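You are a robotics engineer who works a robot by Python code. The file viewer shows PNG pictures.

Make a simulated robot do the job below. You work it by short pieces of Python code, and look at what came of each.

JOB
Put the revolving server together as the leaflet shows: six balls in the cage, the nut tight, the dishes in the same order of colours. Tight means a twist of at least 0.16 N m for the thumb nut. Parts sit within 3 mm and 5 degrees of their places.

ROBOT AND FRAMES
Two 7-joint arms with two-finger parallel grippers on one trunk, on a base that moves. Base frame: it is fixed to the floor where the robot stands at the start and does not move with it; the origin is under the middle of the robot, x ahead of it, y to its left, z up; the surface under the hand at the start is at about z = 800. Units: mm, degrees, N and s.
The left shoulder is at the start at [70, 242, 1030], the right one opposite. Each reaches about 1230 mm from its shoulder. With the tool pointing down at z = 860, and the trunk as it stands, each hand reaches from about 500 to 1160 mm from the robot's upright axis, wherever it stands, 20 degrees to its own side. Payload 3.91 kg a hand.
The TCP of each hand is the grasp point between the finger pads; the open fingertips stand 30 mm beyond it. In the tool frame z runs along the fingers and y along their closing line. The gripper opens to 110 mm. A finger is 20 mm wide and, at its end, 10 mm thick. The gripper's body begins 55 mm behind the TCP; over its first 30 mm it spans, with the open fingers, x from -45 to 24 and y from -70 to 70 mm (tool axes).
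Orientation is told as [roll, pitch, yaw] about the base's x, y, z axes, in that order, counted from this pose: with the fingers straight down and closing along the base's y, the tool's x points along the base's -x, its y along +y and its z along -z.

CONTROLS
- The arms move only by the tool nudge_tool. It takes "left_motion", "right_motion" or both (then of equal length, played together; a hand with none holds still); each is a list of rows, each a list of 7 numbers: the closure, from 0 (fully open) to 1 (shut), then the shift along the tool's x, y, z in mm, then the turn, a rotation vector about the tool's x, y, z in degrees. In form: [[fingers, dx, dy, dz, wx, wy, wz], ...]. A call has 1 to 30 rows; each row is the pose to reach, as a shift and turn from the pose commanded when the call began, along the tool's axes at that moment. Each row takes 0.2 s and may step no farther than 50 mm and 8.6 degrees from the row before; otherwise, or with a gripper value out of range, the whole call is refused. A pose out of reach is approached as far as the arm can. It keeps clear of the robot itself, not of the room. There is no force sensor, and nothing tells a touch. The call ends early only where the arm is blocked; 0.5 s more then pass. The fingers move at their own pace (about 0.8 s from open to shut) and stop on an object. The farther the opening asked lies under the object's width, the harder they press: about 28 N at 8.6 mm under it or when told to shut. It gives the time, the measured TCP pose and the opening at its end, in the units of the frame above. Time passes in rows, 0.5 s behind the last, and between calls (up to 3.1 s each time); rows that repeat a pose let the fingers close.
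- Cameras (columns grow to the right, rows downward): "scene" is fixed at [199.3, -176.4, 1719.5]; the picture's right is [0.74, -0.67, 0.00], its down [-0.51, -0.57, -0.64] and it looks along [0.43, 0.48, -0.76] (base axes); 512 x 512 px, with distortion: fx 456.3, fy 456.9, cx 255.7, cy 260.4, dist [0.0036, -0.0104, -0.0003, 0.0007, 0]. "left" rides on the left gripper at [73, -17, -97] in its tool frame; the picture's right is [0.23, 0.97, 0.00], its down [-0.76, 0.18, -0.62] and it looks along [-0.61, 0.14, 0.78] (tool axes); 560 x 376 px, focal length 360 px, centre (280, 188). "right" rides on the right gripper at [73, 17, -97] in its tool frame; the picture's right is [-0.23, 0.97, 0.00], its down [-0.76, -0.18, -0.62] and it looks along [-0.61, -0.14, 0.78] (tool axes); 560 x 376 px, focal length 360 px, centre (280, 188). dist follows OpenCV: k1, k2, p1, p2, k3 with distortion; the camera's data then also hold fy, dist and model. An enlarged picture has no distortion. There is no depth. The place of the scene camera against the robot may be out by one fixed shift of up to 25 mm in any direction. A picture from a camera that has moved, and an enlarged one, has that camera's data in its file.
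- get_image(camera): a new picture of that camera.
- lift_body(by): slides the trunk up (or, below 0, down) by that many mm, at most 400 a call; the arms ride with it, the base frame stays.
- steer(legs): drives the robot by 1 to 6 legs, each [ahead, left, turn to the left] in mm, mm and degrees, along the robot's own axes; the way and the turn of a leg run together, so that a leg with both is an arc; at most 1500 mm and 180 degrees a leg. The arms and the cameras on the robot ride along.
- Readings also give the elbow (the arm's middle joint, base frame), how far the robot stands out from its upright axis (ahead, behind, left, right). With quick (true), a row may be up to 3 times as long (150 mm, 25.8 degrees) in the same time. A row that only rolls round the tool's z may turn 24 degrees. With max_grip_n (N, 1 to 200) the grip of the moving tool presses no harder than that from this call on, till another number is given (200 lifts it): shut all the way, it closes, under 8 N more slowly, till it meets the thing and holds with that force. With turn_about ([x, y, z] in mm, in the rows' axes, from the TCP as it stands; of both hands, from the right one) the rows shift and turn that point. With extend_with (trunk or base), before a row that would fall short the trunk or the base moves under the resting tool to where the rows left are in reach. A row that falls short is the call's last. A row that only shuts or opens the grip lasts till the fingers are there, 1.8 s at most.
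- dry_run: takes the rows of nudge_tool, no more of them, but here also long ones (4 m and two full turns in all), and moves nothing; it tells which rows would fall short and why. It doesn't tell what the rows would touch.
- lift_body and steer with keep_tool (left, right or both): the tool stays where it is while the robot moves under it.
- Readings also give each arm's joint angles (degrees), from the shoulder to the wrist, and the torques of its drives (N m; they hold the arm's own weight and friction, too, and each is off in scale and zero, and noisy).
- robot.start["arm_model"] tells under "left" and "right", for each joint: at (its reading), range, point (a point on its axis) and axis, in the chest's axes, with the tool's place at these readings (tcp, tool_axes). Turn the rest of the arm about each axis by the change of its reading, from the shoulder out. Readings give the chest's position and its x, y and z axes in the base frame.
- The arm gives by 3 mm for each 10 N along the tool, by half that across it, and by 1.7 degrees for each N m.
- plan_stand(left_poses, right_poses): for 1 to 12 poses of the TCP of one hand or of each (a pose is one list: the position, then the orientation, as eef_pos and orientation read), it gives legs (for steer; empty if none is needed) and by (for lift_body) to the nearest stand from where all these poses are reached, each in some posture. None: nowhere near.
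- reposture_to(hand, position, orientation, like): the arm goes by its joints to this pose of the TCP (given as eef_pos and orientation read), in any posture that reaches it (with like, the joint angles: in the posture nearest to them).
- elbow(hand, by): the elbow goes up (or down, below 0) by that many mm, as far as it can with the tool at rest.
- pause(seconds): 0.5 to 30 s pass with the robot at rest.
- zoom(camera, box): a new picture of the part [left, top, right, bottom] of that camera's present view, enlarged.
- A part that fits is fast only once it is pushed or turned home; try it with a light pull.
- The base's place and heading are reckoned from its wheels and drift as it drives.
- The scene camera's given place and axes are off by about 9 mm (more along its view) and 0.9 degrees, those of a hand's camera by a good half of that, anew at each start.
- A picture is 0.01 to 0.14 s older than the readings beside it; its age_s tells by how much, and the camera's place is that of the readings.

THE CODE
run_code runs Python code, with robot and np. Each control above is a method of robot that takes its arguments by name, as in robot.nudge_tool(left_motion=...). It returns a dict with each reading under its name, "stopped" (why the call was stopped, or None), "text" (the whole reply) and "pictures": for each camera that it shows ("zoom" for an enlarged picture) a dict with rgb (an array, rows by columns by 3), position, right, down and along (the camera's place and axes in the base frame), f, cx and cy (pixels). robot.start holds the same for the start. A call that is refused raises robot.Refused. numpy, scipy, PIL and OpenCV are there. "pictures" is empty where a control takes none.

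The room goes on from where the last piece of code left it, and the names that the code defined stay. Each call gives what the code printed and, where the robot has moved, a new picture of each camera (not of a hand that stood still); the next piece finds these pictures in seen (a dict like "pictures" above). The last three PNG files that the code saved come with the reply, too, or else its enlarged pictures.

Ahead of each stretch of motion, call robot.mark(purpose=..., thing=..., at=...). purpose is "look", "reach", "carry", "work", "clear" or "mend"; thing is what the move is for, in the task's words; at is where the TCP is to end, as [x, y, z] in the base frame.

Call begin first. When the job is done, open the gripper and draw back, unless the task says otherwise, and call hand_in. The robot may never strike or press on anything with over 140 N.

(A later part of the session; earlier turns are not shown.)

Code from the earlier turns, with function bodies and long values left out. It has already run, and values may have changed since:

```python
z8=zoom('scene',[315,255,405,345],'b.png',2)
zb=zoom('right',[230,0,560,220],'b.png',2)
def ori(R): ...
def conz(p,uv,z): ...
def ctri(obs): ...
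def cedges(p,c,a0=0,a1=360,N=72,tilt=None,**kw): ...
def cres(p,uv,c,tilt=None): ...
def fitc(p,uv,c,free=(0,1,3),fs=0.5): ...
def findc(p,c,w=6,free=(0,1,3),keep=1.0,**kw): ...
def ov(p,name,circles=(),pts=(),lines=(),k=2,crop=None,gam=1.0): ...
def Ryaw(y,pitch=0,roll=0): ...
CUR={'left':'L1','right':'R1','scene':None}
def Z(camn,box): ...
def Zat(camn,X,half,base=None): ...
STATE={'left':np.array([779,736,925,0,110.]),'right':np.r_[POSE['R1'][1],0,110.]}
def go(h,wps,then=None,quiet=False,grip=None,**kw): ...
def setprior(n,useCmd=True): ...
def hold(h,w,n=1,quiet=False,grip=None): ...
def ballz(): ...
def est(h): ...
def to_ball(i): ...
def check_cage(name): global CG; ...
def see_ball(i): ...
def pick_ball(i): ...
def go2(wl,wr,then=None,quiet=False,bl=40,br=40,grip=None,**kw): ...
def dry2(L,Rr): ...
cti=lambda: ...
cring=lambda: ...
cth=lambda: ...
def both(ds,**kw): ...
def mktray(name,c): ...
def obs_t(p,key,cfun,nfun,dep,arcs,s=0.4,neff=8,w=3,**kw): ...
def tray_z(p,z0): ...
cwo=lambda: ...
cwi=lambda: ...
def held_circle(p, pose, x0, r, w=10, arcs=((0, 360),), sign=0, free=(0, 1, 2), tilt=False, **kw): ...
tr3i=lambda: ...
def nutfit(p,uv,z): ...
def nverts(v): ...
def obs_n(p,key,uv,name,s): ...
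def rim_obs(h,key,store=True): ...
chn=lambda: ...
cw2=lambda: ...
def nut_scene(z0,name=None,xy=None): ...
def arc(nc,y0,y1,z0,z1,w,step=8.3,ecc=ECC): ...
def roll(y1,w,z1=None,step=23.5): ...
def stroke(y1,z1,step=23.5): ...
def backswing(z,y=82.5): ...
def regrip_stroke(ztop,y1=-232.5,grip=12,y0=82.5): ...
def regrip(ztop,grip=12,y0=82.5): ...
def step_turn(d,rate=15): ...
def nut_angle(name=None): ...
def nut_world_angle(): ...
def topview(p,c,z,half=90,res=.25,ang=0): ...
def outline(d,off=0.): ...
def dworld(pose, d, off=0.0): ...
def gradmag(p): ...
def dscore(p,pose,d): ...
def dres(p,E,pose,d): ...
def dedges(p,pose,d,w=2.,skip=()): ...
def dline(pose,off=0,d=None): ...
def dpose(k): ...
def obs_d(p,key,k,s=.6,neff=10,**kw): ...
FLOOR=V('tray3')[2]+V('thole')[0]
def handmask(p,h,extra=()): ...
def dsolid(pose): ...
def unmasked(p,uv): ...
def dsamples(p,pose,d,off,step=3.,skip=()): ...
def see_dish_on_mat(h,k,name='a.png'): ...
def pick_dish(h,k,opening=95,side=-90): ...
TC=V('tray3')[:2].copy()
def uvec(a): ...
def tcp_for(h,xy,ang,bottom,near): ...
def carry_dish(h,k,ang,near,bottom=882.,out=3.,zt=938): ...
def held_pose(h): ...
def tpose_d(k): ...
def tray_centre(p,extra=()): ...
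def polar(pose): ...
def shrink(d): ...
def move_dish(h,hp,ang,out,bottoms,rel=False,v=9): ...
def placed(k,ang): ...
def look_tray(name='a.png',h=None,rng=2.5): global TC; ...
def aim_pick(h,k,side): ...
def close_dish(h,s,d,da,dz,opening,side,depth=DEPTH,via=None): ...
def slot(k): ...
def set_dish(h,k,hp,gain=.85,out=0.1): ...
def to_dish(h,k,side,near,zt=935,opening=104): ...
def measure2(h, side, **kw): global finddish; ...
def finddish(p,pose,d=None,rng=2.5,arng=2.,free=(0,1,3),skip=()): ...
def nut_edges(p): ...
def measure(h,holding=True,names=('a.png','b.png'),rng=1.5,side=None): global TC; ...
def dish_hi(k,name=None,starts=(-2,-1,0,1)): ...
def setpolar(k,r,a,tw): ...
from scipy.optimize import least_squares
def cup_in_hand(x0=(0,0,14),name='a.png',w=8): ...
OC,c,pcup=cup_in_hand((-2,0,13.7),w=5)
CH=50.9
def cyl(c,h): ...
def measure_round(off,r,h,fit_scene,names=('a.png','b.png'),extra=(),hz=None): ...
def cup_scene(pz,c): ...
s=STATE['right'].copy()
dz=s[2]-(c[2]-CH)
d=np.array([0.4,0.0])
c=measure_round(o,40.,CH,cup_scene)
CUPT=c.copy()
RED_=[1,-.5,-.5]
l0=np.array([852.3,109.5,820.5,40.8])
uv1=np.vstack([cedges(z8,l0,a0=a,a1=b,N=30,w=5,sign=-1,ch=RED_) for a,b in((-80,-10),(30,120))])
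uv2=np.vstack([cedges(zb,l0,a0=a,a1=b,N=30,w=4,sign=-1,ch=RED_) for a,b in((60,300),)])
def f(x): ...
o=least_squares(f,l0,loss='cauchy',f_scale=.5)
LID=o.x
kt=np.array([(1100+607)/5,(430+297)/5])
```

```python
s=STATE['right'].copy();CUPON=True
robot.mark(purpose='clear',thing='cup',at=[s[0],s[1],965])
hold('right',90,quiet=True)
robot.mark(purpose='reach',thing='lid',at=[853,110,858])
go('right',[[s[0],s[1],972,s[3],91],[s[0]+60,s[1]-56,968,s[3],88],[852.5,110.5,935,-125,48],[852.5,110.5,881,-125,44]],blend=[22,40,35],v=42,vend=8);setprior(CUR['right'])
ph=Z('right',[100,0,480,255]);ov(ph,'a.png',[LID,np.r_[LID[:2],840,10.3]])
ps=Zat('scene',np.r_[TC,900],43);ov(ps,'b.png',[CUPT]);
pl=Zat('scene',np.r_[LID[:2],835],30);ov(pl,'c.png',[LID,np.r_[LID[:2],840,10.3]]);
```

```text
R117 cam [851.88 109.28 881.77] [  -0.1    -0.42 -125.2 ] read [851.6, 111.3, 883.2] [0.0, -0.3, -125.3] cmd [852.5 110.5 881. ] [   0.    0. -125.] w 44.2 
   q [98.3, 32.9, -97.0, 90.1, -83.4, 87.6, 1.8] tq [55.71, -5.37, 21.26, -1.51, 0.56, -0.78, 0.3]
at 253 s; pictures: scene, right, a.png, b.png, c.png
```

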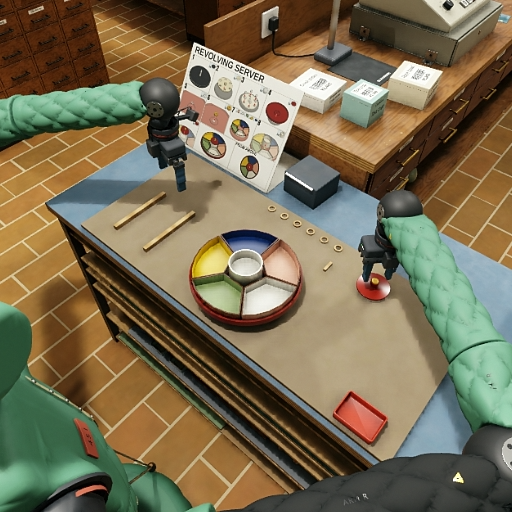

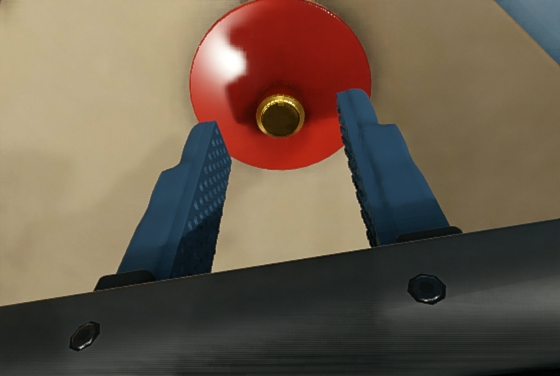

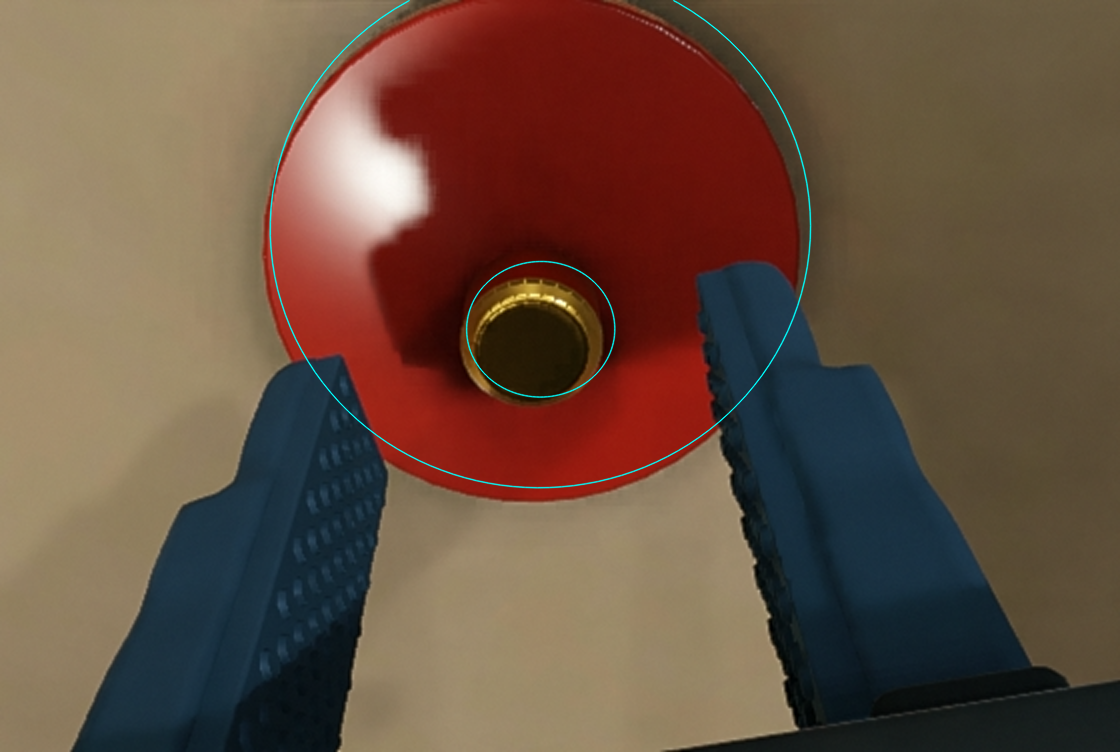

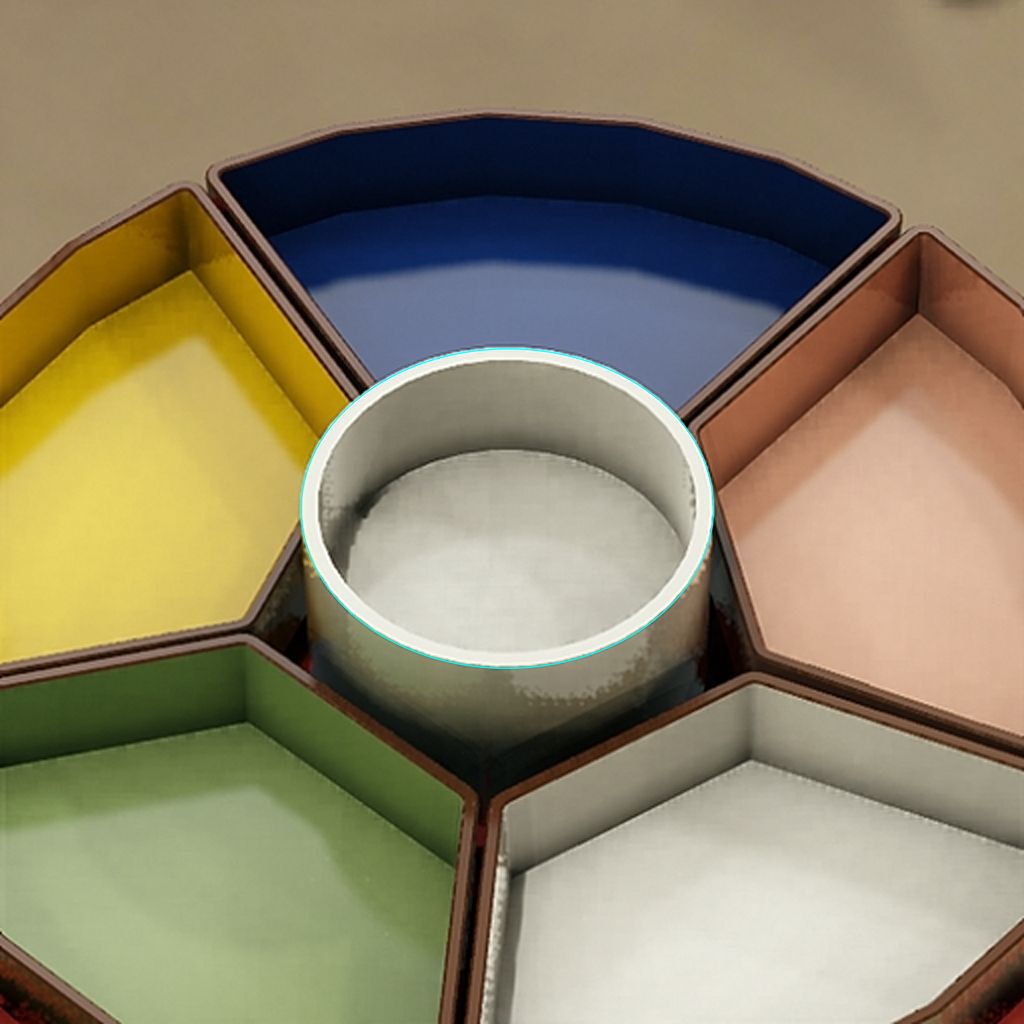

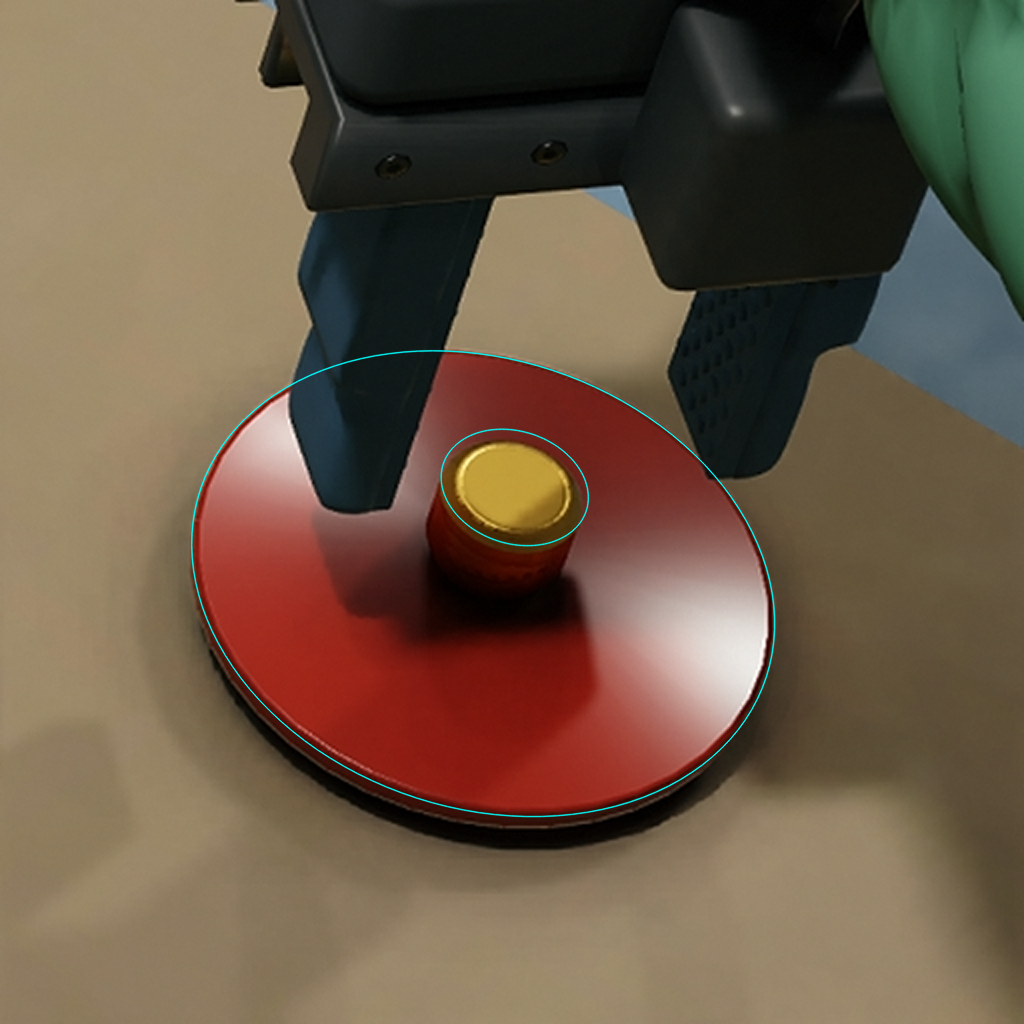

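```python
cc,uv,rms=findc(ps,np.r_[CUPT[:2],900.7,40],w=4,sign=-1,ch=[1,1,1],free=(0,1,3));ci,uv,rms2=findc(ps,np.r_[CUPT[:2],900.7,36.7],w=3,sign=1,ch=[1,1,1],free=(0,1,3));print('cup',cc,rms,ci,rms2);PSC=ps
R,t,w=est('right');print('tool',t,ori(R))
def lid_fit(p,c,w=12,free=(0,1,2)):
    for ww in(w,4,2.5):
        uv=cedges(p,c,N=120,w=ww,sign=-1,ch=RED_);uv=uv[unmasked(p,uv)] if 'mask' in p else uv;c,rr=fitc(p,uv,c,free)
    return c,uv[np.abs(rr)<1],rr
ph['mask']=handmask(ph,'right');pl['mask']=handmask(pl,'right')
c1,u1,rr=lid_fit(ph,np.r_[851,109.5,819,41.],free=(0,1,3));print('hand',c1,len(u1),len(rr))
c2,u2,rr=lid_fit(pl,np.r_[LID[:2],819,41.],w=6,free=(0,1,3));print('scene',c2,len(u2),len(rr))
k1=np.array([531,349])/2;k2=np.array([514,487])/2
print(ctri([(ph,*k1),(pl,*k2)]))
for z in(837,839,841): print(z,conz(ph,k1,z),conz(pl,k2,z))
ov(ph,'a.png',[c1],pts=[u1,k1],gam=.7);ov(pl,'b.png',[c2],pts=[u2,k2],gam=.6);
```

```text
cup [624.97 323.86 900.7   40.05] 0.14955717031301488 [624.96 323.84 900.7   36.73] 0.10169770141989742
tool [852.12 110.39 881.74] [  -0.05   -0.36 -125.25]
hand [850.87 109.61 819.    41.32] 72 78
scene [853.43 110.13 819.    41.14] 92 92
(array([851.85, 109.92, 842.08]), [0.37, 0.37])
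837 [[849.69 108.52 837.  ]] [[855.92 111.29 837.  ]]
839 [[850.47 109.2  839.  ]] [[854.4  110.63 839.  ]]
841 [[851.25 109.88 841.  ]] [[852.88 109.97 841.  ]]
at 253 s; pictures: a.png, b.png
```

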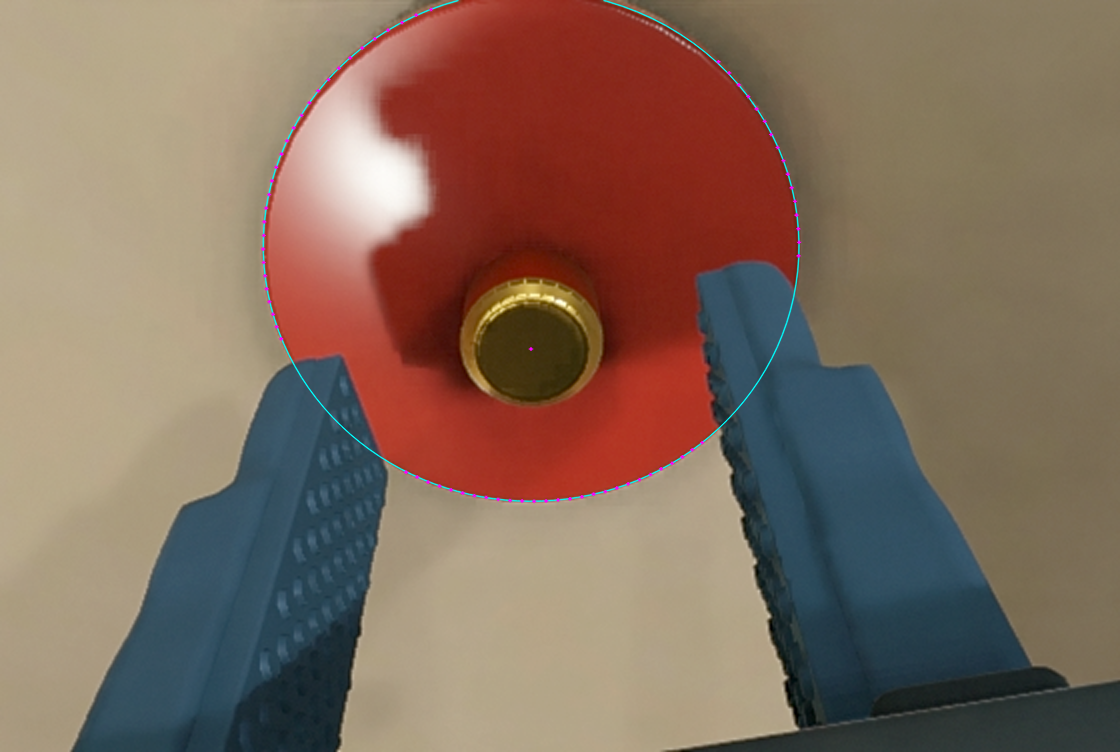

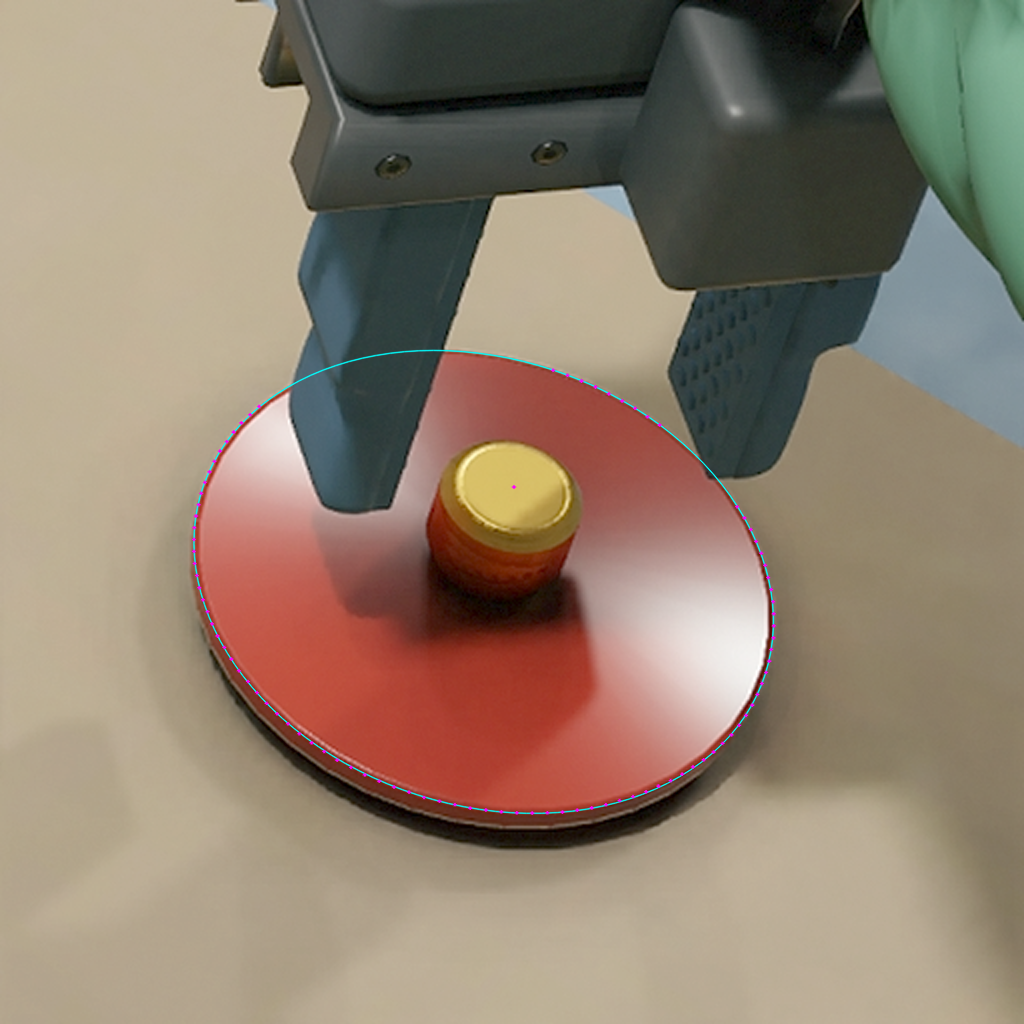

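```python
s=STATE['right'].copy()
robot.mark(purpose='reach',thing='lid',at=[851.6,110,856.7])
go('right',[[s[0],s[1],855.6,s[3],31]],v=14,acc=7,vend=4,then=12.5);setprior(CUR['right'])
def lid_in_hand(x0,name='a.png',w=8):
    p=Z('right',[100,0,480,255]);p['mask']=handmask(p,'right');R,t,_=est('right')
    c,u,rr=lid_fit(p,np.r_[t+R@np.array(x0,float),41.],w=w);o=R.T@(c[:3]-t)
    print('lid in tool',o,'world',c,len(u),len(rr),np.abs(rr).mean().round(2))
    ov(p,name,[c,np.r_[c[:2],c[2]+21,8]],pts=[u],gam=.7);return o,c,p
OL,c,plid0=lid_in_hand((0,0,36.3))
pl=Zat('scene',np.r_[LID[:2],835],30);ov(pl,'b.png',[c],gam=.6);
```

```text
R118 cam [852.82 109.87 858.14] [   0.04   -0.35 -125.45] read [851.4, 110.5, 856.7] [0.1, -0.3, -125.3] cmd [852.5 110.5 855.6] [   0.    0. -125.] w 19.1 
   q [96.8, 33.0, -97.5, 90.4, -84.8, 86.1, 2.1] tq [54.53, -5.08, 20.1, -1.57, 0.9, -0.87, 0.17]
lid in tool [-0.56 -0.21 35.99] world [851.73 109.81 820.53  41.  ] 74 83 0.36
at 255 s; pictures: scene, right, a.png, b.png
```

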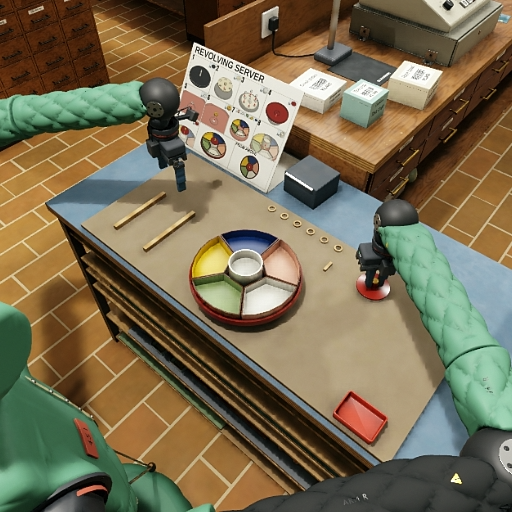

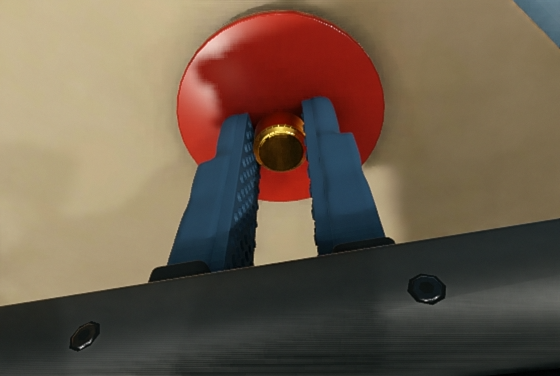

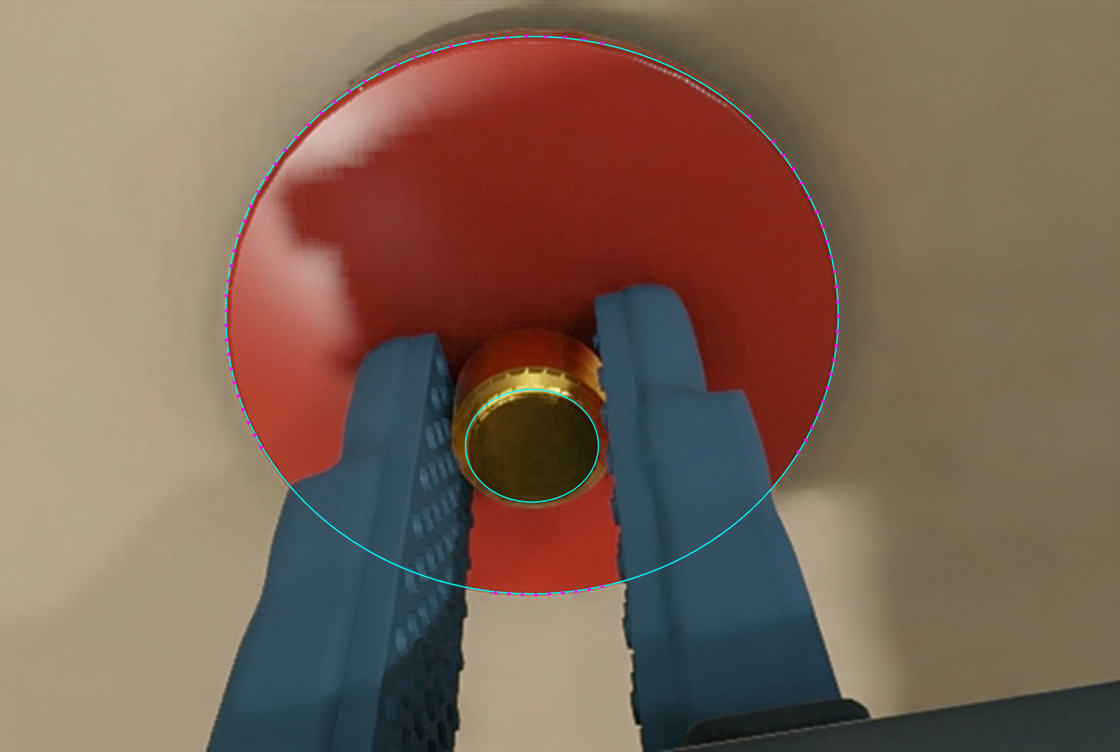

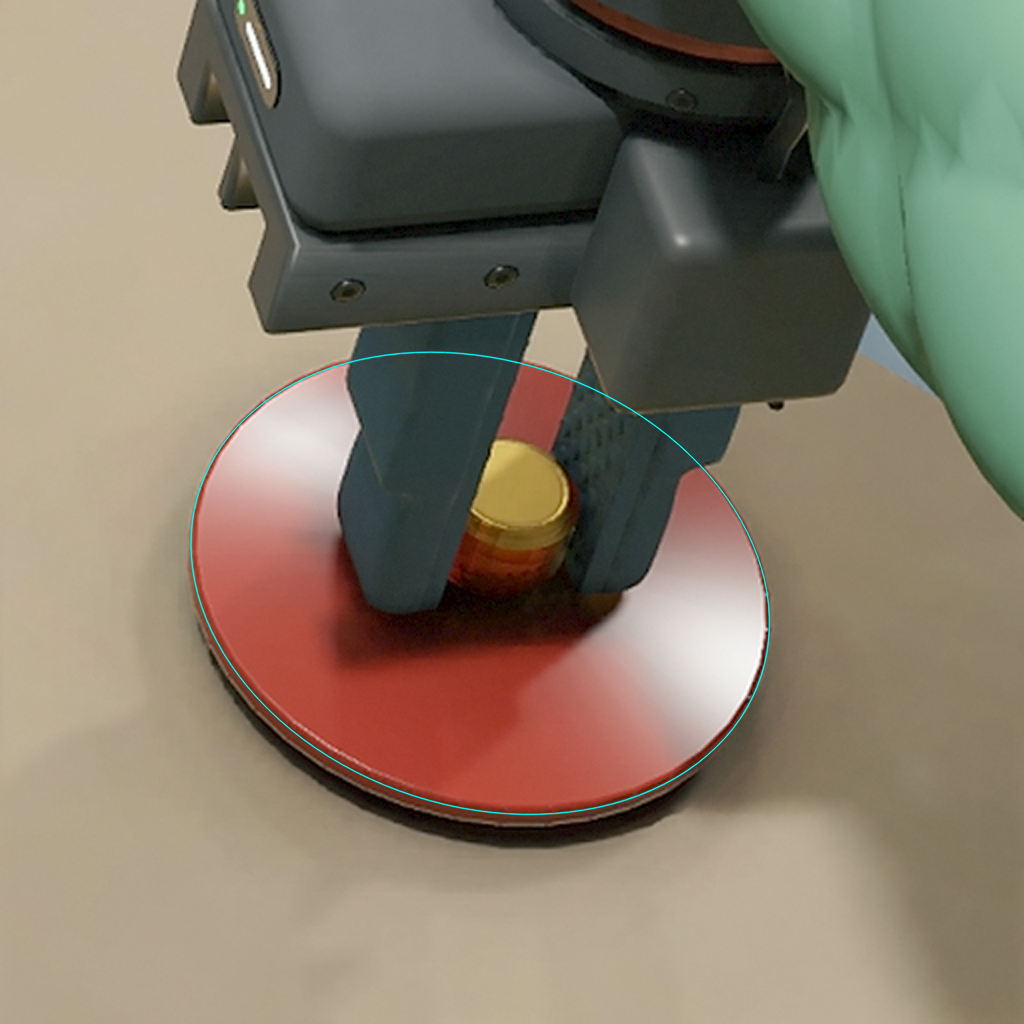

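```python
s=STATE['right'].copy();CT=np.array([624.65,323.45,901.1,40.]);LH=9.1;yaw=-125
xy=CT[:2]-(Ryaw(yaw)@OL)[:2]+[-.8,0.0];zt=CT[2]+4+LH+OL[2]-1.2
robot.mark(purpose='carry',thing='lid',at=[*xy,CT[2]+3.5+OL[2]])
go('right',[[s[0],s[1],925,yaw,12.5],[790,168,zt+17,yaw,12.5],[*xy,zt+17,yaw,12.5],[*xy,zt,yaw,12.5]],blend=[35,35,17],v=40,acc=11,vend=7);setprior(CUR['right'])
o,c,plid=lid_in_hand(OL,name='c.png',w=5)
def lid_scene(pz,c):
    c,u,rr=lid_fit(pz,c,w=7,free=(0,1));print(' scene lid',c,len(u),len(rr));return u,0,41.
RC=CT[:2].copy()
c=measure_round(OL,41.,LH,lid_scene,extra=[cyl(CT+[0,0,1,2],26)])
```

```text
R119 cam [624.88 322.82 950.48] [   0.04   -0.39 -125.35] read [625.3, 322.1, 951.5] [0.0, -0.3, -125.3] cmd [624.34 323.79 948.99] [   0.    0. -125.] w 19.1 
   q [104.0, 20.5, -92.5, 110.3, -77.2, 87.8, 34.4] tq [49.89, -1.89, 20.53, -2.71, 0.33, -0.92, 0.3]
lid in tool [-0.06 -0.21 35.98] world [624.4  323.02 914.01  41.  ] 46 74 0.75
  white s [ 0.01  0.19 -0.24] 202 210 True
  white h [-0.93  0.69  0.52] 76 90 True
  salmon s [ 0.12  0.22 -0.22] 142 161 True
  salmon h [-1.01  1.02 -0.08] 74 80 True
  yellow s [0.26 0.21 0.49] 111 129 True
  yellow h [0.65 0.54 0.31] 86 88 True
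  green s [ 0.19  0.19 -0.19] 194 207 True
  green h [-0.35  0.27 -0.2 ] 90 99 True
 scene lid [625.11 323.1  914.01  41.  ] 50 71
{'m_white_s': 2.4, 'm_white_h': 2.0, 'm_salmon_s': 3.5, 'm_salmon_h': 2.1, 'm_yellow_s': 3.7, 'm_yellow_h': 2.0, 'm_green_s': 3.1, 'm_green_h': 2.4, 'm_round': 1.5}
centre [624.74 322.58 914.79  41.  ] off target [ 0.09 -0.87] bottom 905.69 tool [625.32 323.12 950.77] [   0.08   -0.35 -125.27]
at 259 s; pictures: scene, right, c.png, a.png, b.png
```

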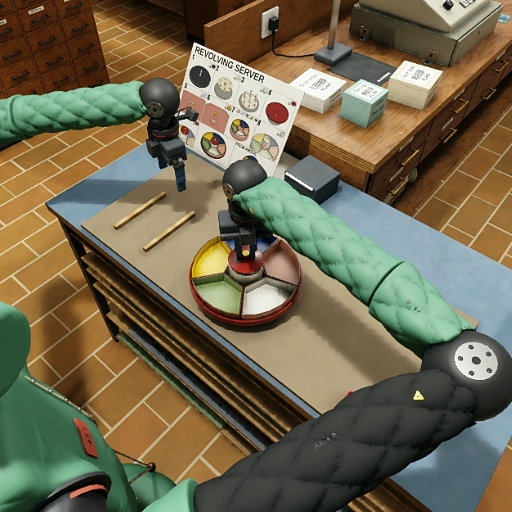

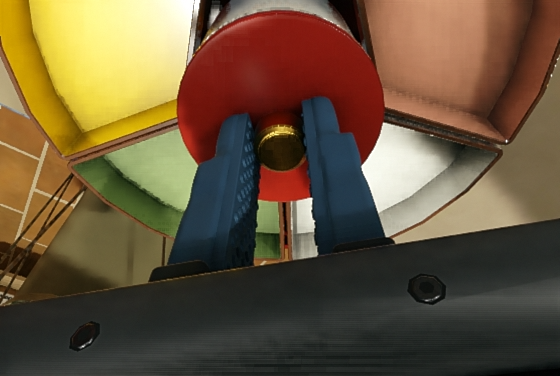

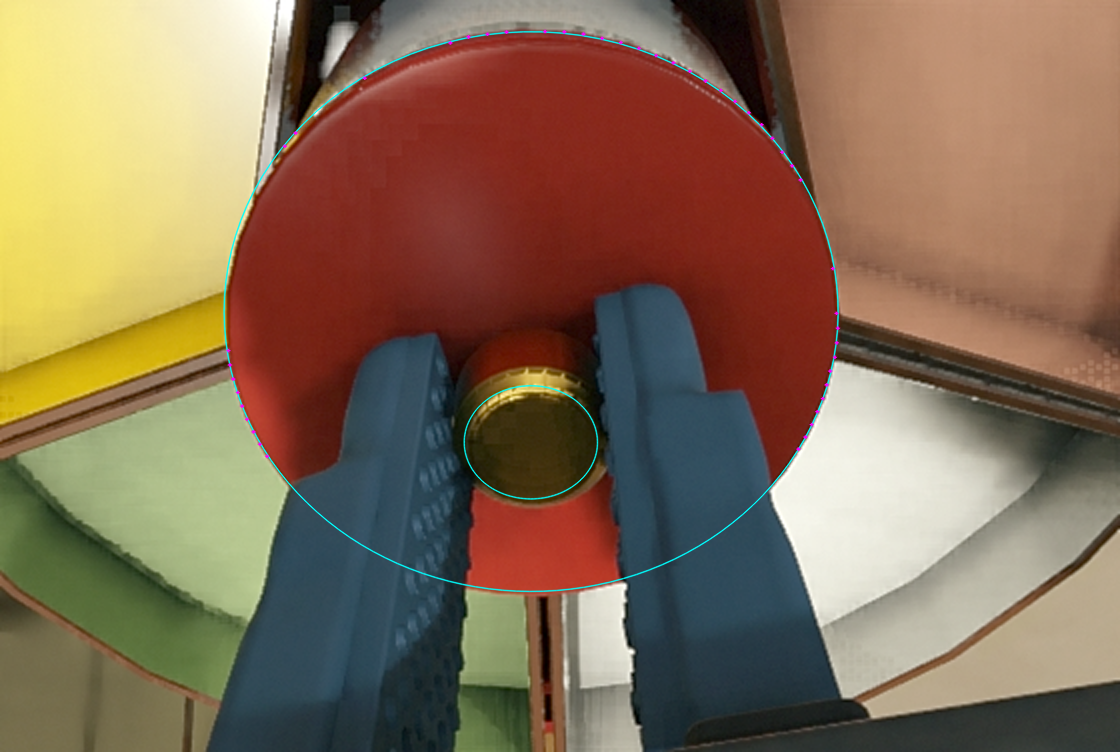

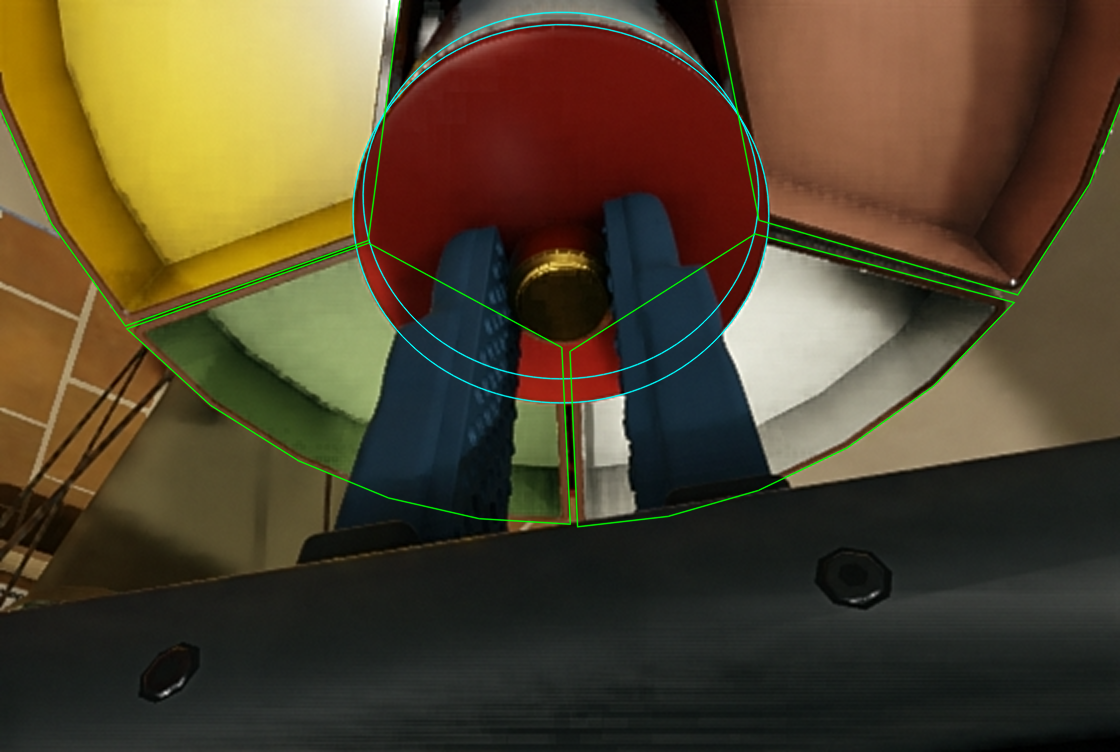

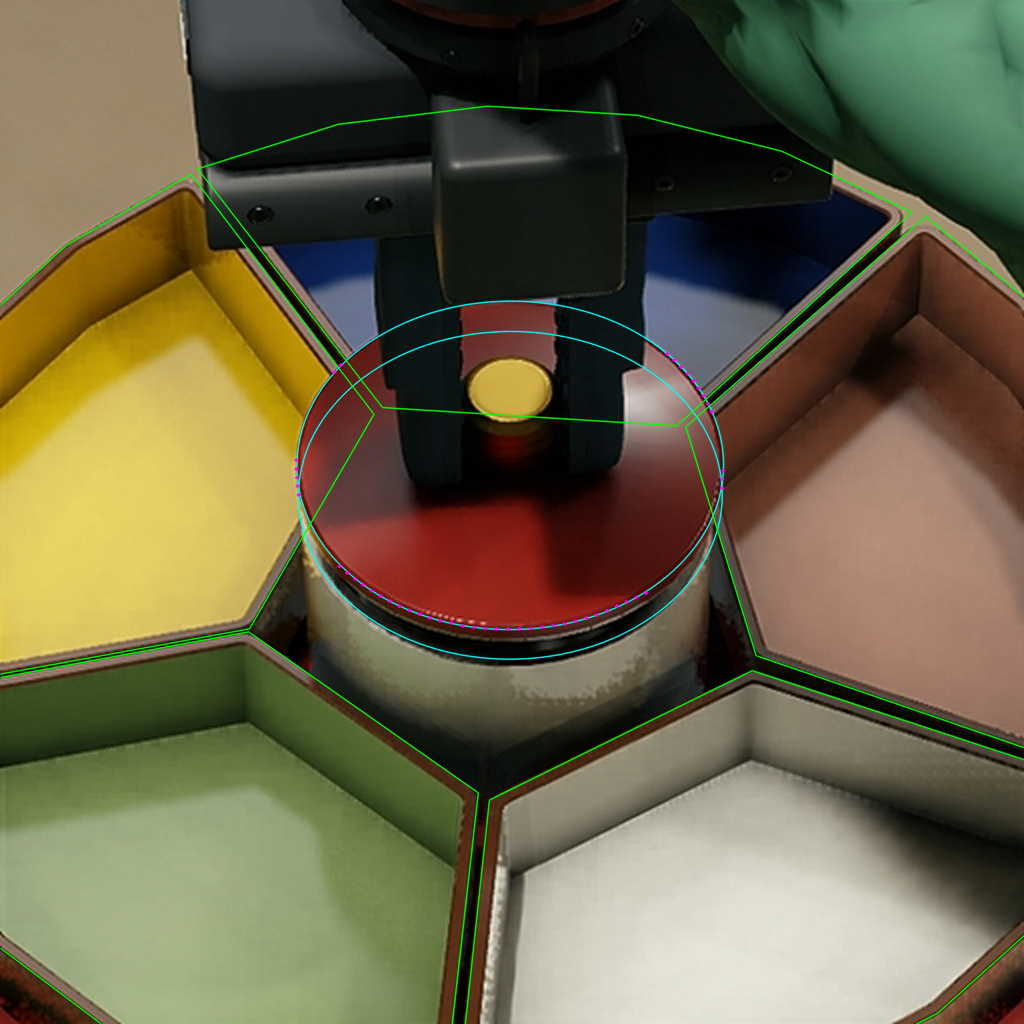

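```python
p=Zat('scene',np.r_[CT[:2]-[14,16],905],22)
ov(p,'a.png',[CT,np.r_[CT[:3],36.7],c,c-[0,0,3,0]],gam=.5);ov(p,'b.png',gam=.5)
p=Z('right',[190,0,370,120]);ov(p,'c.png',[CT,c],gam=.6);
```

```text
at 259 s; pictures: a.png, b.png, c.png
```

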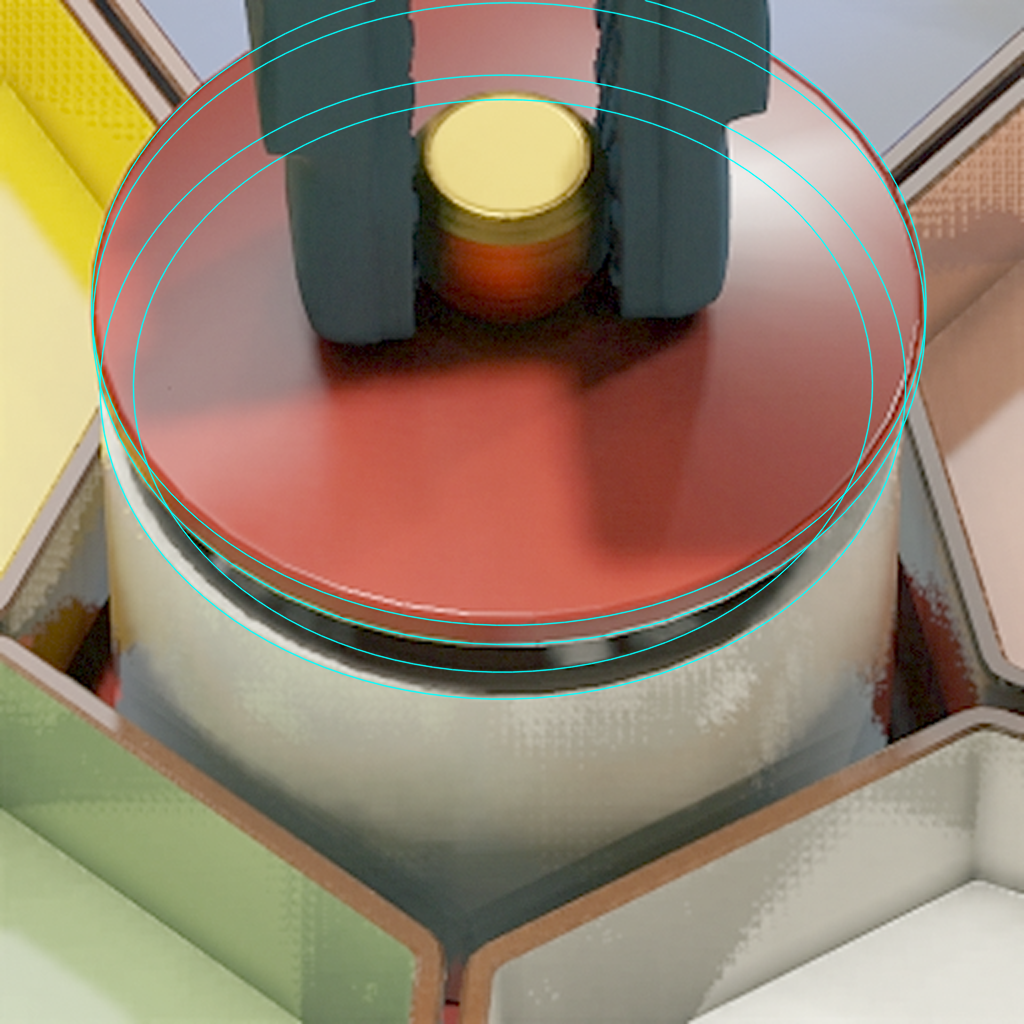

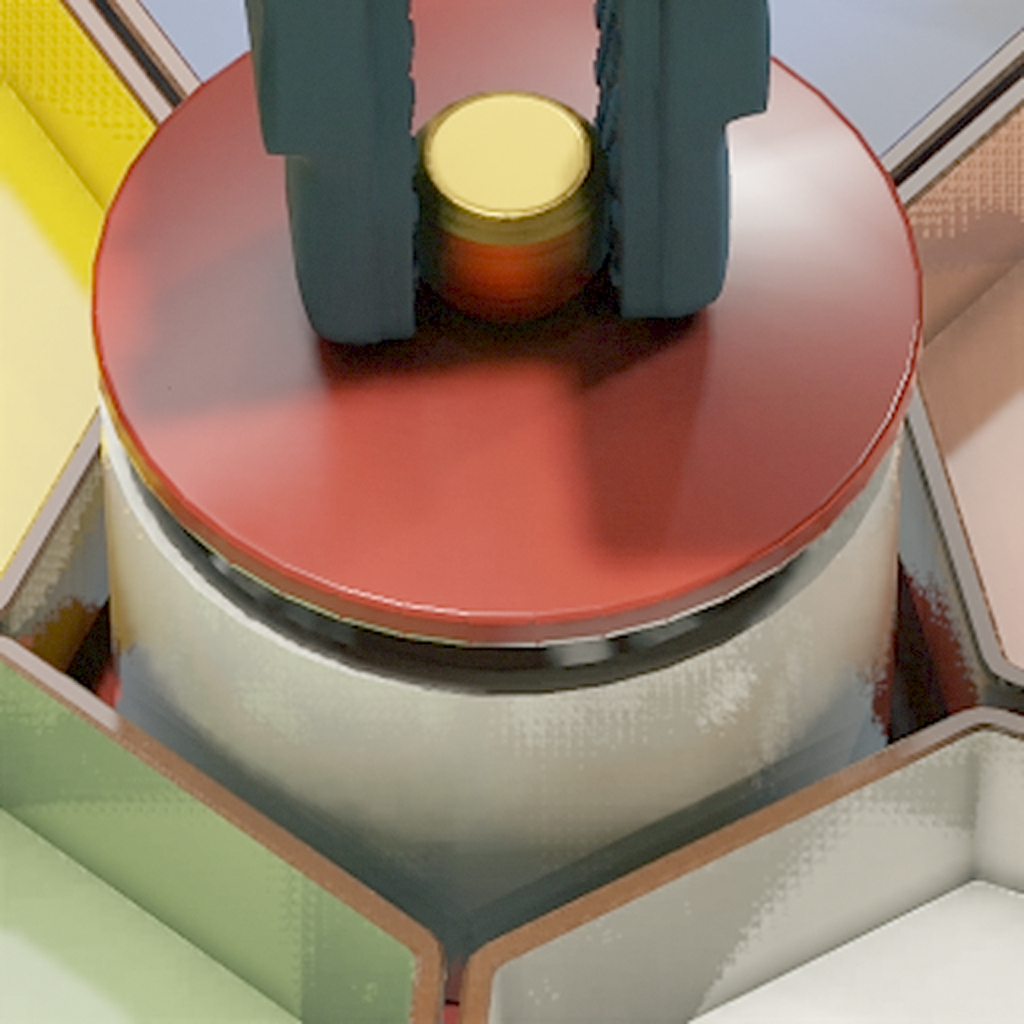

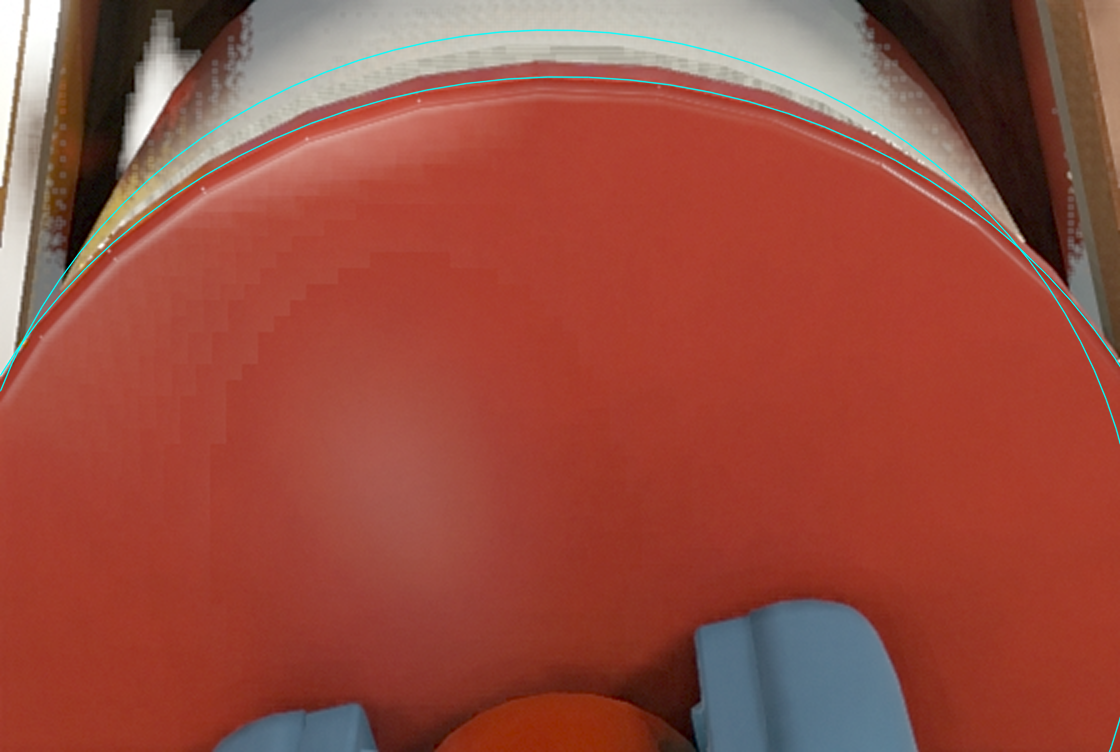

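```python
s=STATE['right'].copy();d=np.array([0.1,0.5])
robot.mark(purpose='carry',thing='lid',at=[*(s[:2]+d),CT[2]+3+OL[2]])
go('right',[np.r_[s[:2]+d,s[2]-b,s[3:]] for b in(2,11.3)],blend=1,v=4.5,acc=3,vend=2);setprior(CUR['right'])
o,c,plid=lid_in_hand(OL,name=None,w=4)
c=measure_round(OL,41.,LH,lid_scene,extra=[cyl(CT+[0,0,1,2],26)],names=('a.png',None))
p=Zat('scene',np.r_[CT[:2]-[14,16],905],22);ov(p,'b.png',gam=.5);ov(p,'c.png',[CT,c,c-[0,0,3,0]],gam=.5);
```

```text
R120 cam [623.96 323.71 941.2 ] [   0.09   -0.41 -125.42] read [625.2, 324.7, 940.4] [0.1, -0.3, -125.3] cmd [624.44 324.29 937.69] [   0.    0. -125.] w 19.1 
   q [104.0, 20.3, -93.5, 110.5, -77.6, 86.9, 34.6] tq [46.21, -3.34, 19.9, -2.41, 0.56, -1.19, 0.34]
lid in tool [-0.11 -0.06 35.94] world [624.32 323.98 903.3   41.  ] 63 76 0.63
  white s [-0.2   0.38 -0.2 ] 199 207 True
  white h [ 0.13  1.29 -0.16] 66 77 True
  salmon s [-0.3   0.26  0.43] 121 153 True
  salmon h [-0.49  2.63 -0.56] 55 73 True
  yellow s [-0.81  0.01  0.61] 109 129 True
  yellow h [2.23 1.02 0.23] 77 81 True
  green s [-0.13  0.48 -0.27] 196 208 True
  green h [2.37 0.39 0.27] 75 99 True
 scene lid [625.23 324.84 903.26  41.  ] 49 74
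{'m_white_s': 2.5, 'm_white_h': 3.9, 'm_salmon_s': 4.4, 'm_salmon_h': 3.3, 'm_yellow_s': 5.0, 'm_yellow_h': 3.6, 'm_green_s': 3.6, 'm_green_h': 5.9, 'm_round': 2.3}
centre [624.08 323.51 905.45  41.  ] off target [-0.57  0.06] bottom 896.35 tool [624.67 324.06 941.43] [   0.06   -0.35 -125.28]
at 260 s; pictures: scene, right, a.png, b.png, c.png
```

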